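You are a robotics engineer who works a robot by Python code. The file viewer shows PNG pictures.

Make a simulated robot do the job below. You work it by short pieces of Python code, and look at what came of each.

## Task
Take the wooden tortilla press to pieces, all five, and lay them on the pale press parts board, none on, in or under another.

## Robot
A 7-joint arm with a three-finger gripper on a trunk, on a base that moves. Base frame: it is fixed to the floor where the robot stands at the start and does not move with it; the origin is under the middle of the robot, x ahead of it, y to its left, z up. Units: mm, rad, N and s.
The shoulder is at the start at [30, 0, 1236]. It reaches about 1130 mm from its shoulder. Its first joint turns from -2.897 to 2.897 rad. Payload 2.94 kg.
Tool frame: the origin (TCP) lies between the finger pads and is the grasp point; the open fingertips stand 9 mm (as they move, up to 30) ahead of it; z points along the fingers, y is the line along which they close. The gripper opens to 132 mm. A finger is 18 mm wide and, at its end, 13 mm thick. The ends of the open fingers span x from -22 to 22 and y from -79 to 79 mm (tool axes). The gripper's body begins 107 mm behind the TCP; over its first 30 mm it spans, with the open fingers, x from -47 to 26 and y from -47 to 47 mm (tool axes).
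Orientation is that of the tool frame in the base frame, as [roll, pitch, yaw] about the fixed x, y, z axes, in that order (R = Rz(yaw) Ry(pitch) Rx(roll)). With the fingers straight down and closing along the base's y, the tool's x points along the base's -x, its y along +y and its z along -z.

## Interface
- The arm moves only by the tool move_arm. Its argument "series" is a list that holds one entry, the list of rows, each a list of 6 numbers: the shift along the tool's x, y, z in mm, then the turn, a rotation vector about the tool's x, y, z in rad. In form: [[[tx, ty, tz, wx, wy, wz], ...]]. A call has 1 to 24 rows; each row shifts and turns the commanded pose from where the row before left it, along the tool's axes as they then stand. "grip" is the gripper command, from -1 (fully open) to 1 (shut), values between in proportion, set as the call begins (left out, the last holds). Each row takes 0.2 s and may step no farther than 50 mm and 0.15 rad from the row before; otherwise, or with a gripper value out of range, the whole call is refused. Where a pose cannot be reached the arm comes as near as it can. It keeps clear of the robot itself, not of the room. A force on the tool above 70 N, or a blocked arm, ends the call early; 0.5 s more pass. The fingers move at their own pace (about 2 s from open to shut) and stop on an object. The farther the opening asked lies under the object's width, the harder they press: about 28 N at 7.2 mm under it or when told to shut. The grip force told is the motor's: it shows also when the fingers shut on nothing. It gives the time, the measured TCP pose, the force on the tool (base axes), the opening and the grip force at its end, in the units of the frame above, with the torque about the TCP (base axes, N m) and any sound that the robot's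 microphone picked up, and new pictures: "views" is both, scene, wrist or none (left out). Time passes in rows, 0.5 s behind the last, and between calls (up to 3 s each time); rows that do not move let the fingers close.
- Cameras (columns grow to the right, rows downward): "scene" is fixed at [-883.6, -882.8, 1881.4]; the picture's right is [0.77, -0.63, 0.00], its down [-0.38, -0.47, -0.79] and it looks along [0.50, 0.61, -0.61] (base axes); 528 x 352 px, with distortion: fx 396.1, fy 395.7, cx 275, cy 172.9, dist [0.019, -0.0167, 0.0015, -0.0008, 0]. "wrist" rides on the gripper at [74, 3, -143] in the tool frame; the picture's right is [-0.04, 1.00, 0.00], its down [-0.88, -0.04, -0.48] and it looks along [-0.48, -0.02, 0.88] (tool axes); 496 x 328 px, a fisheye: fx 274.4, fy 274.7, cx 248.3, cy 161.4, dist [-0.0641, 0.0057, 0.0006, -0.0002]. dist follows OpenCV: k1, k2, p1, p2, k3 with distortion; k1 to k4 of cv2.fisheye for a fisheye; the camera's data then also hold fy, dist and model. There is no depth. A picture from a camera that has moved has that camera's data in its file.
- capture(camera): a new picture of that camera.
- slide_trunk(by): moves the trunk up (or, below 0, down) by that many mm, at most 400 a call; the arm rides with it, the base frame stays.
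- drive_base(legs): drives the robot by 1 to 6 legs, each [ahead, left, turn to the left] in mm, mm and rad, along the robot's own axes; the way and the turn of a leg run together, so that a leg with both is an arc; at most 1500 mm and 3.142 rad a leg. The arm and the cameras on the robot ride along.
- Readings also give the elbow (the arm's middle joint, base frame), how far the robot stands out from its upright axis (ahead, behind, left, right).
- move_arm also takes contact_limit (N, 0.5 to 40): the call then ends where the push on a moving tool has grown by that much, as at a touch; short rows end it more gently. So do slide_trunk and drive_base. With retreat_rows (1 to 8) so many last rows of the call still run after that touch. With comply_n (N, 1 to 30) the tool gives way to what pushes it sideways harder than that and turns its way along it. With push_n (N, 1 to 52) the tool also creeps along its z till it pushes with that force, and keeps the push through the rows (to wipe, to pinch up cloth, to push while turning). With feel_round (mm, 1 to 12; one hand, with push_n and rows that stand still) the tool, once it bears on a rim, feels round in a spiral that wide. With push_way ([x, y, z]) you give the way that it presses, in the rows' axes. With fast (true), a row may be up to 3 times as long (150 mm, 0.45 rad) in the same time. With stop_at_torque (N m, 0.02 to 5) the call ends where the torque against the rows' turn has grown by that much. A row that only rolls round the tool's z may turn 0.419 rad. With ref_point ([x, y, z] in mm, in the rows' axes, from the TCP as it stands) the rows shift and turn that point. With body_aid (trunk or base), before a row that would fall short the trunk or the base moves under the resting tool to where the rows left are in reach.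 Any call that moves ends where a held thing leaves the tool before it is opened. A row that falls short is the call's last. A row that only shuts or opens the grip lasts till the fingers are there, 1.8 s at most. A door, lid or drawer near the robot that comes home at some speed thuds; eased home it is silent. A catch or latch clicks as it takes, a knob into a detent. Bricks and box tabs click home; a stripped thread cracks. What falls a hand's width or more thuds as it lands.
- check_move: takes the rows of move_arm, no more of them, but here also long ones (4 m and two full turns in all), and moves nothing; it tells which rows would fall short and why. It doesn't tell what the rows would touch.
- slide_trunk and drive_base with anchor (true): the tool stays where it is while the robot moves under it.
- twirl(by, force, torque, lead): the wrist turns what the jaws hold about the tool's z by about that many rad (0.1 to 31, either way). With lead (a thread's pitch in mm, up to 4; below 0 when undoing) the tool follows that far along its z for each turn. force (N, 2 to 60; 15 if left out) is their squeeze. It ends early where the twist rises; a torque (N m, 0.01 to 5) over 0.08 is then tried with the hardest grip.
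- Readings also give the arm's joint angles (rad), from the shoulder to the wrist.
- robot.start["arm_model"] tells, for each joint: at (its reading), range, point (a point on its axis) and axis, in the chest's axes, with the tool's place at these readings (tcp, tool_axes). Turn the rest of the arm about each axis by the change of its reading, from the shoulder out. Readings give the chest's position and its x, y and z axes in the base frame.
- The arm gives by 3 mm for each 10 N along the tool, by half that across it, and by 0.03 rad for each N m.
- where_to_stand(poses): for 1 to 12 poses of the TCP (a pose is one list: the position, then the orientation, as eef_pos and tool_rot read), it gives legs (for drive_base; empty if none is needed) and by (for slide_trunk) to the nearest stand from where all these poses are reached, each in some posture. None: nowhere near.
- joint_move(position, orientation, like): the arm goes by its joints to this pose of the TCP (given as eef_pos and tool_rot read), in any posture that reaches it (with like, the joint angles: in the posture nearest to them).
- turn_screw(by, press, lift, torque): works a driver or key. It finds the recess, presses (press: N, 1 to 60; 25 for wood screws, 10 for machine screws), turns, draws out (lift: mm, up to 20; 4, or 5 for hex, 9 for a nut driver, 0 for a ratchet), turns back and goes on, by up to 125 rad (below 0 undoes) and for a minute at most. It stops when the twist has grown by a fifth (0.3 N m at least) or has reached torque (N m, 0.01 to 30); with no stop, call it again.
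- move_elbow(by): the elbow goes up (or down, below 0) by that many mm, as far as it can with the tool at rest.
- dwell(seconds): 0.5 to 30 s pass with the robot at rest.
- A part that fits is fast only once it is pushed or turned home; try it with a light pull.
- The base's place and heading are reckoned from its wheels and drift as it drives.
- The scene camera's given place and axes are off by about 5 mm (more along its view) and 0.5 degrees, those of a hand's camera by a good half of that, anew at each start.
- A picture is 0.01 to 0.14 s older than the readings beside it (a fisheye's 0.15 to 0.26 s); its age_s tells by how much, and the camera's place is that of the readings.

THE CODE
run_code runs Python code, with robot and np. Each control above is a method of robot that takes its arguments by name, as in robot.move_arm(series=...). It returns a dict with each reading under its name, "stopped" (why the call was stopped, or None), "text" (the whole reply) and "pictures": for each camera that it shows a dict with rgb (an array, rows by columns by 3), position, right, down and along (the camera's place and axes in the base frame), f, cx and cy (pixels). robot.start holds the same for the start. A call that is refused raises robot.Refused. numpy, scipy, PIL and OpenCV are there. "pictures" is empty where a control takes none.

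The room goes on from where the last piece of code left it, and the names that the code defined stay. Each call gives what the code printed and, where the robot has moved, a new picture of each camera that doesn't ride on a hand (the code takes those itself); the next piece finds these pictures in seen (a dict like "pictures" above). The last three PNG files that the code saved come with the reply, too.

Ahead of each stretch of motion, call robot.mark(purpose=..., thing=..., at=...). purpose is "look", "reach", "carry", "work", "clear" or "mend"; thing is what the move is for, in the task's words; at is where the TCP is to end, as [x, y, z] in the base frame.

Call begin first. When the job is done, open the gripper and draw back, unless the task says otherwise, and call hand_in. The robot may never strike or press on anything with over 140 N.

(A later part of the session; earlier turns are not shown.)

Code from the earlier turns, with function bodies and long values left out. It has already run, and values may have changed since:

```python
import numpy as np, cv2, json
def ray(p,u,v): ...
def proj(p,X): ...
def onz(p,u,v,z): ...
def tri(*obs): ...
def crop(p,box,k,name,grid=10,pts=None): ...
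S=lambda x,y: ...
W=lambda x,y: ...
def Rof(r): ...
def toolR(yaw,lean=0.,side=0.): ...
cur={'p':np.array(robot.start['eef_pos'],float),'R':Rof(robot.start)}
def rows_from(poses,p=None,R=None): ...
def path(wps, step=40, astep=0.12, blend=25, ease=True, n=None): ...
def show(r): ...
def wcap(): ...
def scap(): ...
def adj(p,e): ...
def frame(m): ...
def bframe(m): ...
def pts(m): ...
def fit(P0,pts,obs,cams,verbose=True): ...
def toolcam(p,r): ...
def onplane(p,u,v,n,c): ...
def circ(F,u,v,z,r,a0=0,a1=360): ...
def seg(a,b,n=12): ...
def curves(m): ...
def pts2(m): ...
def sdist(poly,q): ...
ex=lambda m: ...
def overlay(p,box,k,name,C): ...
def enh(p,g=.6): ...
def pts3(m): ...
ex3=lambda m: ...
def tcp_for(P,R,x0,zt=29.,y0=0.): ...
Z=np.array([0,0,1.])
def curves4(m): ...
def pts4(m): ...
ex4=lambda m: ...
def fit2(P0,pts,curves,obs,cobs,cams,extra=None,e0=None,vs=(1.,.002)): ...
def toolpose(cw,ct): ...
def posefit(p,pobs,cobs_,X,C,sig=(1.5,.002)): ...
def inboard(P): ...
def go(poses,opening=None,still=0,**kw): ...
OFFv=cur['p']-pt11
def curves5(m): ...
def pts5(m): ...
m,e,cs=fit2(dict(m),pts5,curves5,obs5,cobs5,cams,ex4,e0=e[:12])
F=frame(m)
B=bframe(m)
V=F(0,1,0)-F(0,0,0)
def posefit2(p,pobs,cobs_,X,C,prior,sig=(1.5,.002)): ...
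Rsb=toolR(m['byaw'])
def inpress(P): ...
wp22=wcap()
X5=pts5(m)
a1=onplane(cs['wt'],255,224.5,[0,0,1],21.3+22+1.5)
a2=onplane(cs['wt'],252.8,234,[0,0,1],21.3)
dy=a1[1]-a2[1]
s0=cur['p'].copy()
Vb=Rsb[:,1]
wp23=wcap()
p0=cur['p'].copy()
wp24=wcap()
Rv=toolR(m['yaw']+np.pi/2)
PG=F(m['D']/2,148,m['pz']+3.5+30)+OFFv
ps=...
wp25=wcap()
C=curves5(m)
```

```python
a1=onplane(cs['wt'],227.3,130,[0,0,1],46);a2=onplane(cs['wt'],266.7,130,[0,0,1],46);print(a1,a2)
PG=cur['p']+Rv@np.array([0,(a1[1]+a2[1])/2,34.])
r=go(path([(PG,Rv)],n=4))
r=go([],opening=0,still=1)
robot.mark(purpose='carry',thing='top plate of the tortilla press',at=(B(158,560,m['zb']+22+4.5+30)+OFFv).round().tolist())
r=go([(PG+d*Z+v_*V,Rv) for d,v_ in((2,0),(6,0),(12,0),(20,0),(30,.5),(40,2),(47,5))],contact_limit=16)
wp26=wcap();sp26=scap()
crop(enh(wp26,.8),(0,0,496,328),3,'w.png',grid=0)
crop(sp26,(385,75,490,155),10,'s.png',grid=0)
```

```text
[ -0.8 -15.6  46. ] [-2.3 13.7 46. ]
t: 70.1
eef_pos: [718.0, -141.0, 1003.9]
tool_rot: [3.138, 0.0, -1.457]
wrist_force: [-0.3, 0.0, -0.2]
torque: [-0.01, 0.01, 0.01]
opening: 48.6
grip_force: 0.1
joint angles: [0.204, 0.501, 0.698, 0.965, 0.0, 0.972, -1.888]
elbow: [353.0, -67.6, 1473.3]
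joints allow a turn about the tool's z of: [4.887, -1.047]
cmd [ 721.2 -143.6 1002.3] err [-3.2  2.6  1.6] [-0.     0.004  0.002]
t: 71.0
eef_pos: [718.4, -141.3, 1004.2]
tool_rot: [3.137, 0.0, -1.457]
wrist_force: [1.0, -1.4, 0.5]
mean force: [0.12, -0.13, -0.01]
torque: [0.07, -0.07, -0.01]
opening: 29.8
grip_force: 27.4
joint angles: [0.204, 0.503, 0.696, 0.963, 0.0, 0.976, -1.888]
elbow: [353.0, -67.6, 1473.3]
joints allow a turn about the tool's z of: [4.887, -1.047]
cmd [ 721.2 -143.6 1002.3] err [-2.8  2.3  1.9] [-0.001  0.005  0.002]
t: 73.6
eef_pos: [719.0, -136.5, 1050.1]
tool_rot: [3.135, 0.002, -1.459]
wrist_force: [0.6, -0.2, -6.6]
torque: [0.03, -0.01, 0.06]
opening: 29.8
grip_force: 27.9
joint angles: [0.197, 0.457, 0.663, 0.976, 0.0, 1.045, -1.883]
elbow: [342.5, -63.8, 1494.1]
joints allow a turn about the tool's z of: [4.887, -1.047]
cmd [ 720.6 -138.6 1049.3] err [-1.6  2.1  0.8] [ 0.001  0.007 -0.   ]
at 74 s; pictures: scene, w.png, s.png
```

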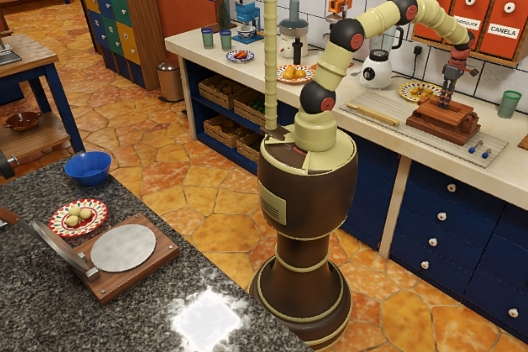

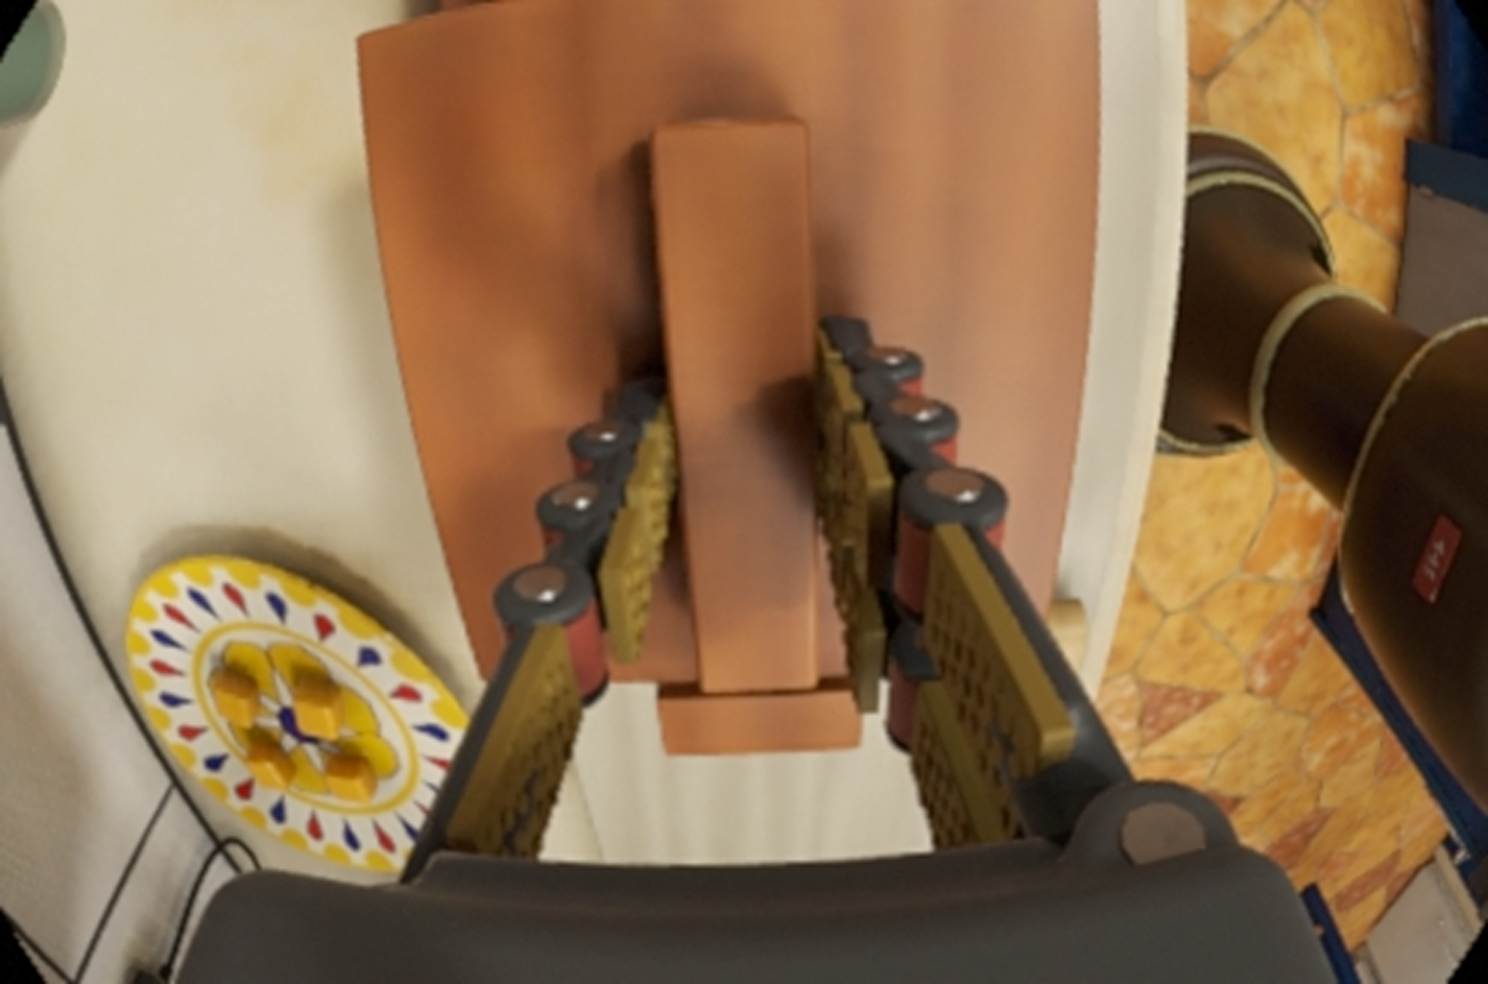

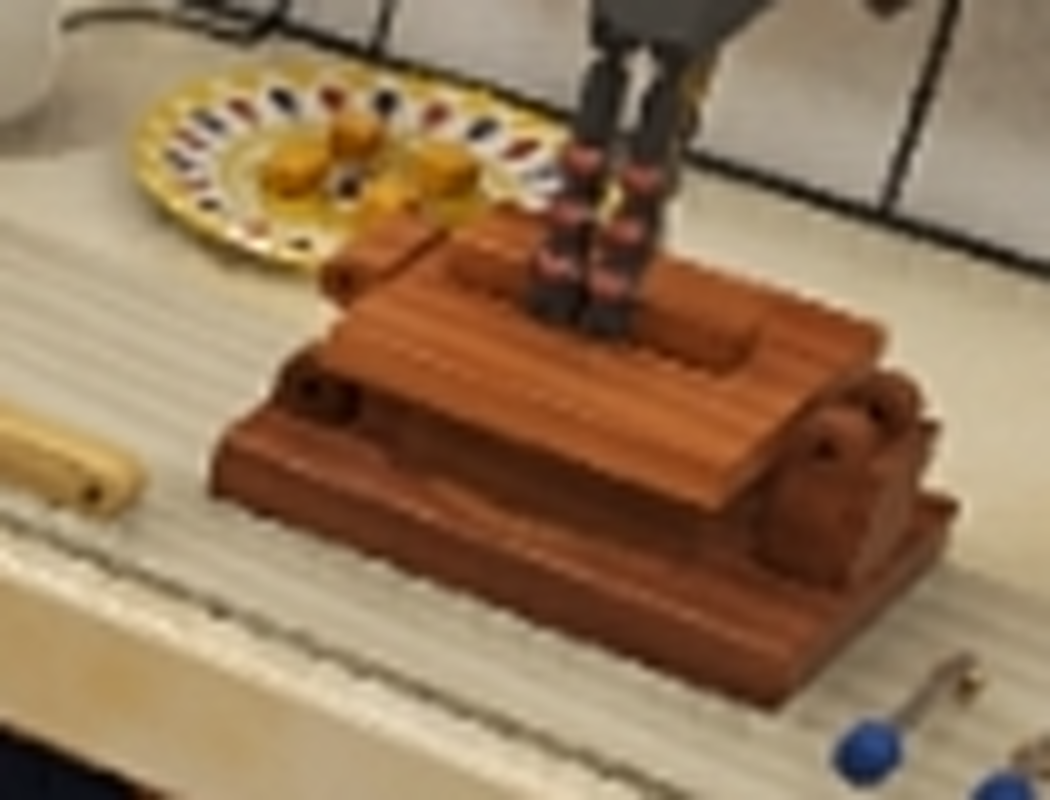

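```python
Rvb=toolR(m['byaw']+np.pi/2)
PP=B(159,562,0)+OFFv;PP[2]=PG[2]-(m['pzb']-m['zb'])
Ub=B(1,0,0)-B(0,0,0);Vb=B(0,1,0)-B(0,0,0)
ps=path([(np.r_[(PP-22*Vb)[:2],PG[2]+51],Rvb),(PP+12*Z,Rvb)],step=32,blend=22)
print([inpress(q-OFFv-101*V-(PG[2]-OFFv[2]-m['pzb'])*Z).tolist() for q,R_ in ps])
r=go(ps)
wp27=wcap();sp27=scap()
crop(enh(wp27,.8),(0,0,496,328),3,'w.png',grid=0)
crop(sp27,(330,70,520,180),7,'s.png',grid=0)
```

```text
[[89.0, 64.0, 996.0], [88.0, 88.0, 996.0], [88.0, 118.0, 997.0], [88.0, 148.0, 997.0], [87.0, 178.0, 998.0], [87.0, 208.0, 998.0], [87.0, 238.0, 998.0], [86.0, 268.0, 999.0], [86.0, 297.0, 998.0], [86.0, 314.0, 982.0], [86.0, 323.0, 953.0], [86.0, 329.0, 933.0], [86.0, 332.0, 925.0]]
t: 76.7
eef_pos: [685.6, 141.4, 980.0]
tool_rot: [3.135, 0.0, -1.459]
wrist_force: [0.4, -0.5, -7.5]
torque: [0.01, -0.02, 0.01]
opening: 29.8
grip_force: 27.5
joint angles: [-0.213, 0.428, 0.77, 1.056, 0.002, 0.887, -1.473]
elbow: [339.5, 67.7, 1480.5]
joints allow a turn about the tool's z of: [4.363, -1.396]
cmd [686.6 138.8 978.3] err [-1.   2.6  1.7] [-0.001  0.007  0.004]
at 77 s; pictures: scene, w.png, s.png
```

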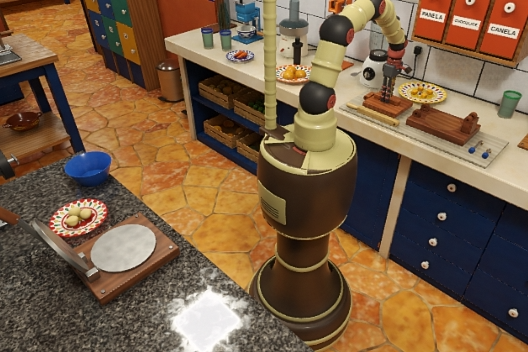

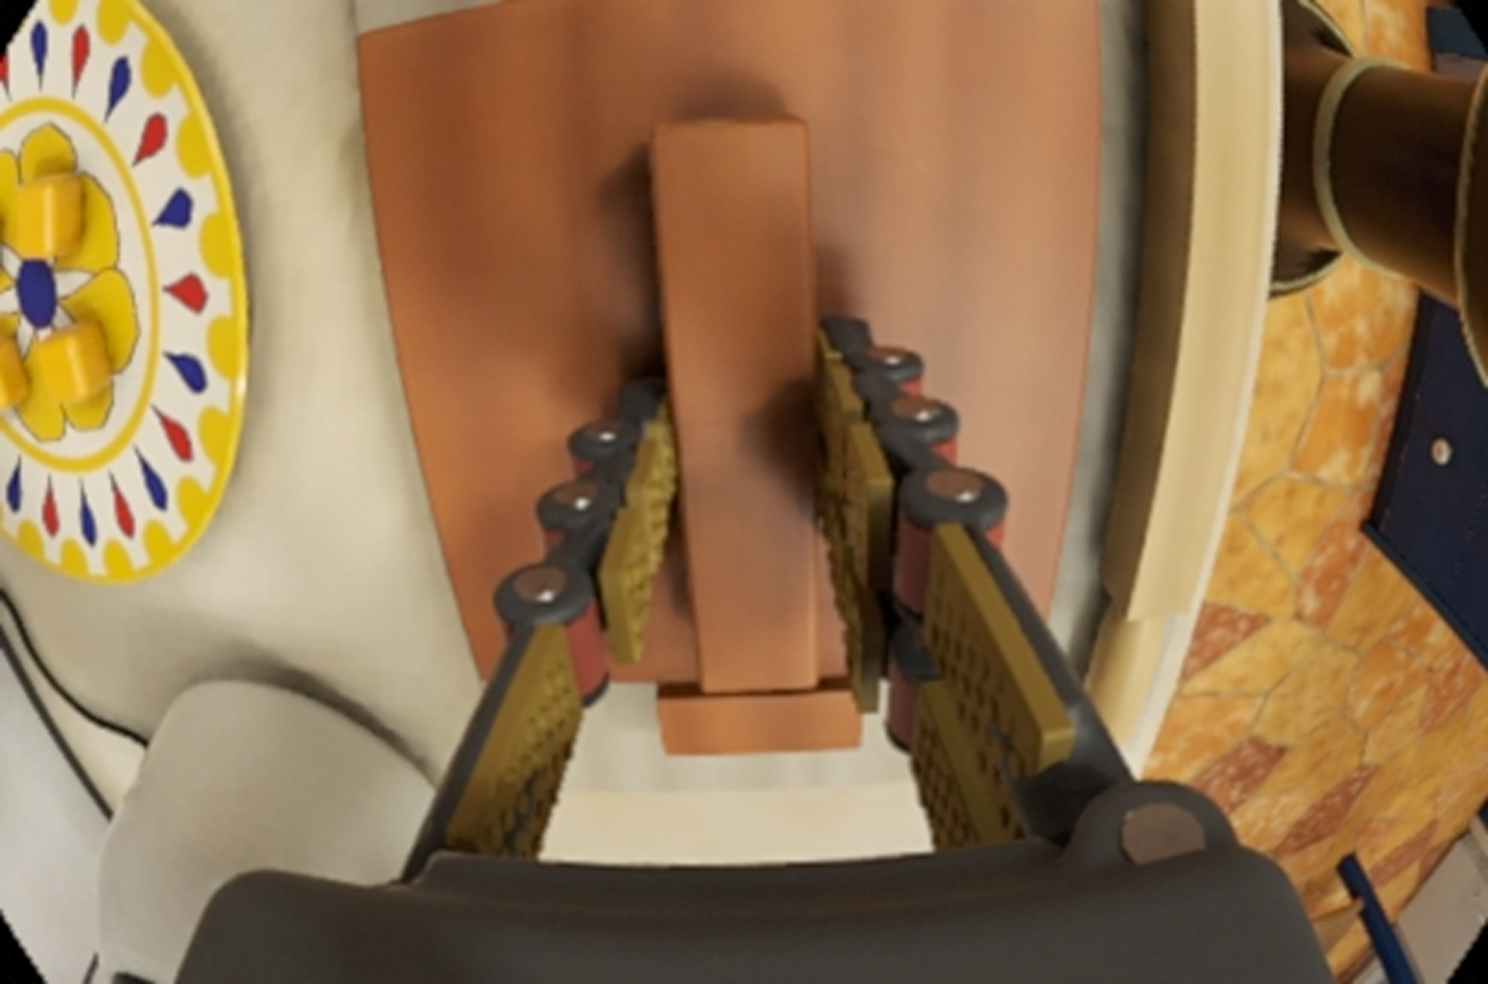

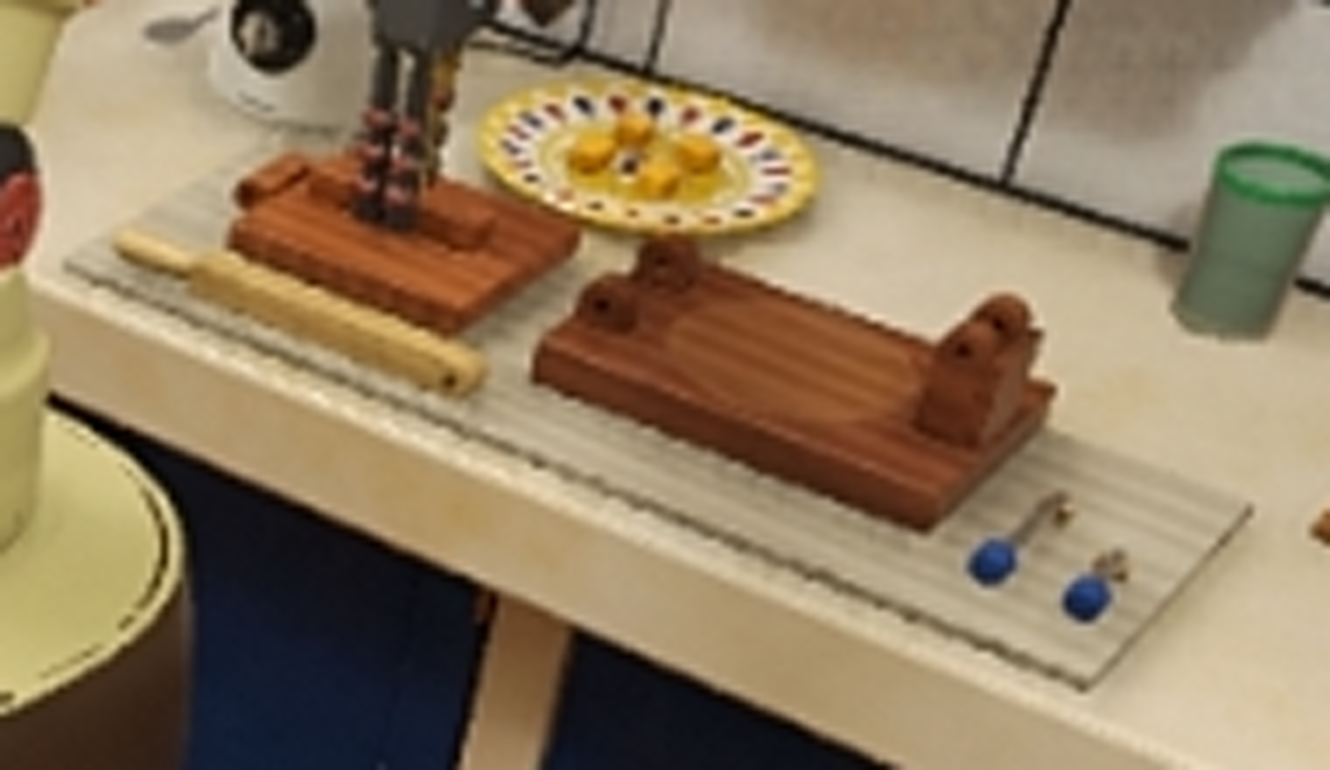

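```python
s0=cur['p'].copy()
r=go([(s0-d*Z,Rvb) for d in(4,8,11,13.5,16,18.5)],contact_limit=7)
print(cur['p']-s0)
```

```text
t: 78.5
eef_pos: [685.9, 141.6, 967.4]
tool_rot: [3.136, 0.001, -1.466]
wrist_force: [0.4, -0.4, -5.8]
torque: [0.21, -0.2, -0.06]
opening: 29.8
grip_force: 28.2
joint angles: [-0.213, 0.445, 0.773, 1.049, 0.002, 0.873, -1.464]
elbow: [341.7, 64.4, 1474.6]
joints allow a turn about the tool's z of: [4.363, -1.396]
stopped in row 6: the force on the tool changed by as much as was asked; the commanded pose now lies on the row's line, as far along as the tool got
cmd [686.6 138.8 965.9] err [-0.7  2.8  1.5] [ 0.     0.006 -0.003]
[  0.           0.         -12.43960549]
at 78 s; pictures: scene
```

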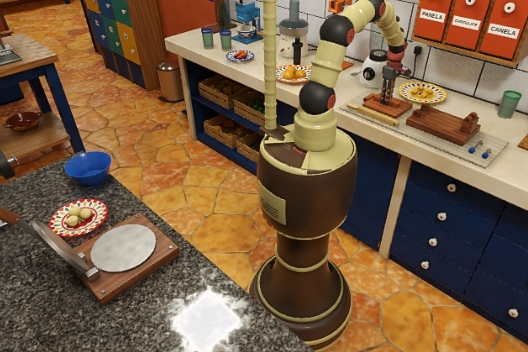

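```python
p0=cur['p']-1.5*Z
r=go([(p0,Rvb)])
end=p0+170*Z-110*Ub
robot.mark(purpose='clear',thing='top plate of the tortilla press',at=end.round().tolist())
cur0=cur['p'].copy()
ps=[(p0,Rvb)]*3+path([(p0+70*Z,Rvb),(end,Rvb)],step=35,blend=30)
r=go(ps,opening=132)
wp28=wcap();sp28=scap()
crop(enh(wp28,.8),(0,0,496,328),3,'w.png',grid=0)
crop(sp28,(330,70,520,180),7,'s.png',grid=0)
```

```text
t: 78.9
eef_pos: [685.9, 141.7, 967.4]
tool_rot: [3.136, -0.001, -1.464]
wrist_force: [-0.7, -0.6, -3.0]
torque: [-0.19, 0.07, -0.04]
opening: 29.8
grip_force: 27.5
joint angles: [-0.213, 0.449, 0.771, 1.047, 0.0, 0.874, -1.464]
elbow: [341.9, 69.1, 1472.4]
joints allow a turn about the tool's z of: [4.363, -1.396]
cmd [686.6 138.8 964.4] err [-0.7  2.9  3. ] [-0.002  0.005 -0.001]
t: 84.4
eef_pos: [578.5, 128.2, 1135.7]
tool_rot: [3.136, -0.001, -1.466]
wrist_force: [0.0, 0.2, -0.7]
torque: [0.02, 0.0, -0.02]
opening: 131.9
grip_force: 0.0
joint angles: [-0.229, 0.005, 0.761, 1.365, -0.002, 1.012, -1.447]
elbow: [212.2, 40.1, 1589.0]
joints allow a turn about the tool's z of: [4.363, -1.396]
cmd [ 577.3  127.  1134.4] err [1.2 1.2 1.3] [-0.002  0.005 -0.003]
at 84 s; pictures: scene, w.png, s.png
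```

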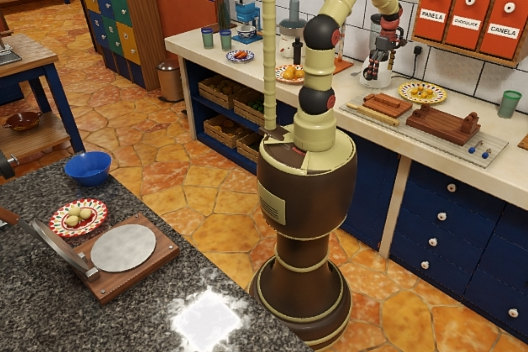

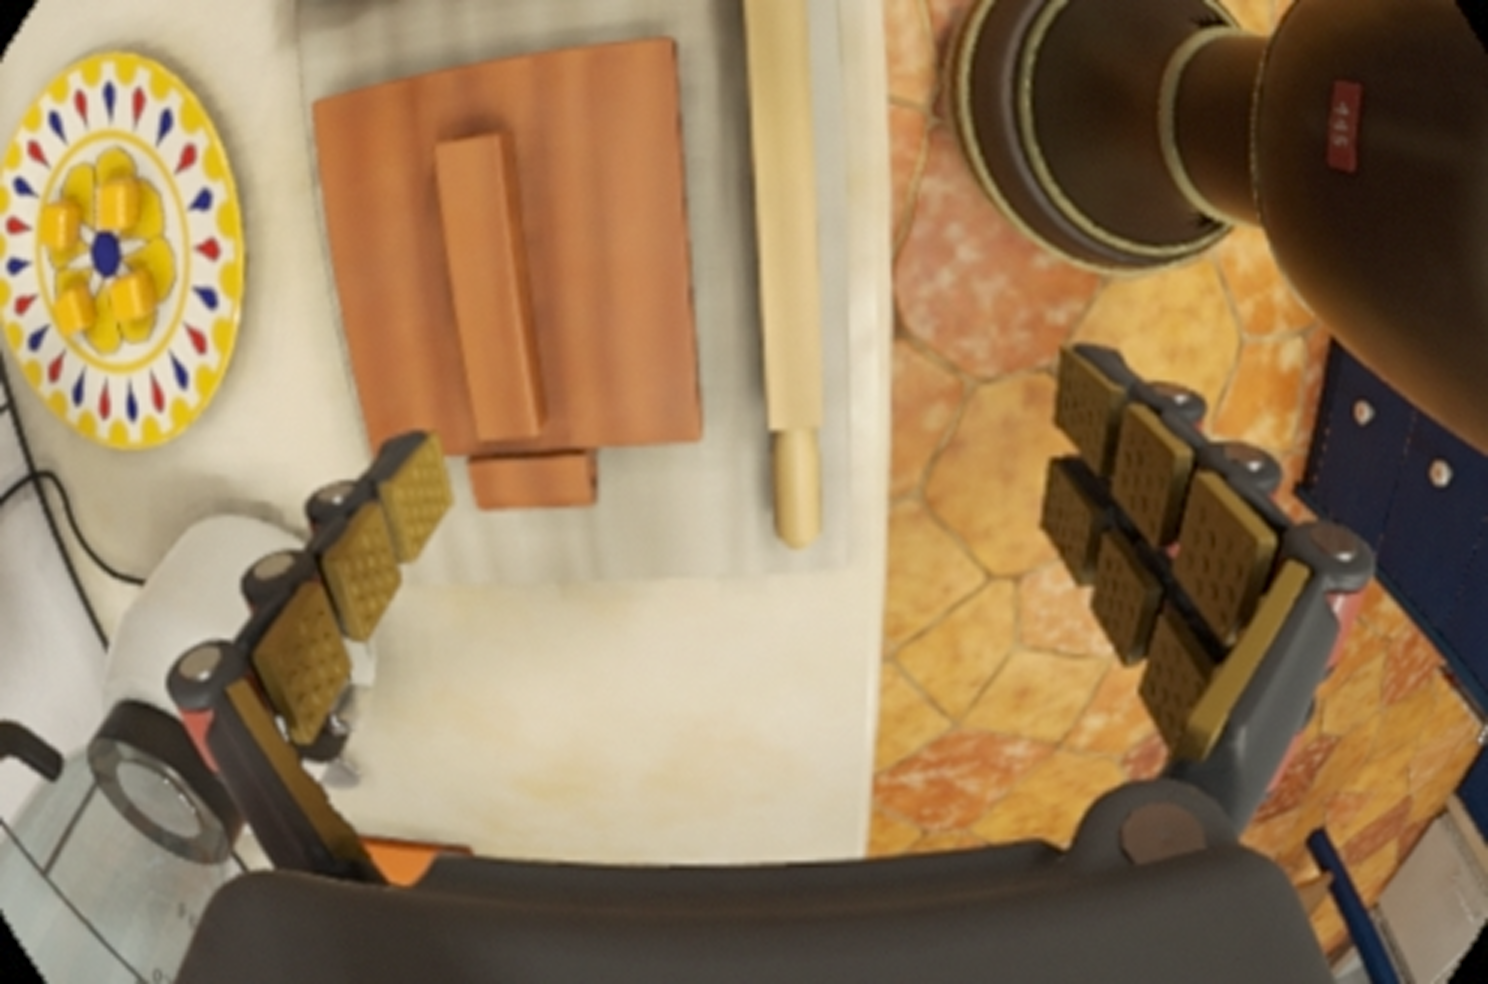

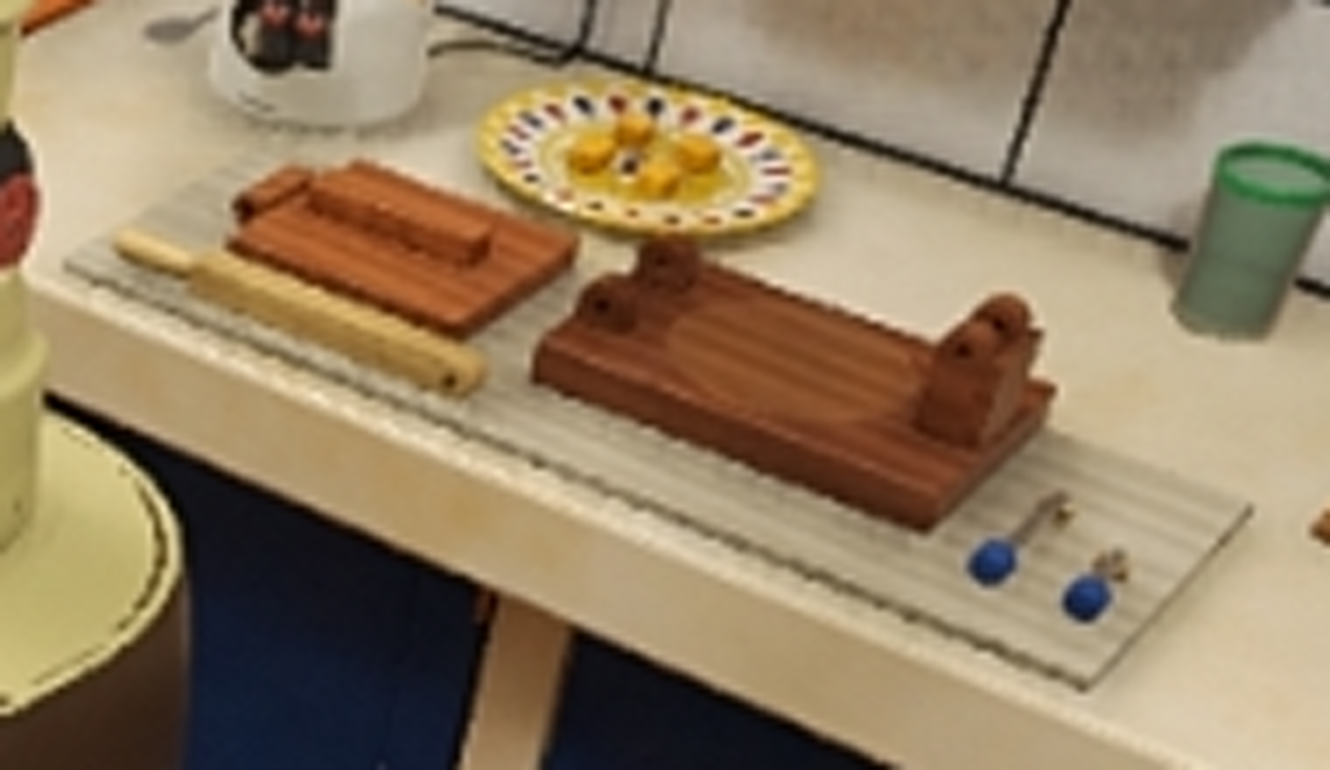

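Request:
hand_in()

```text
Handed in.
```

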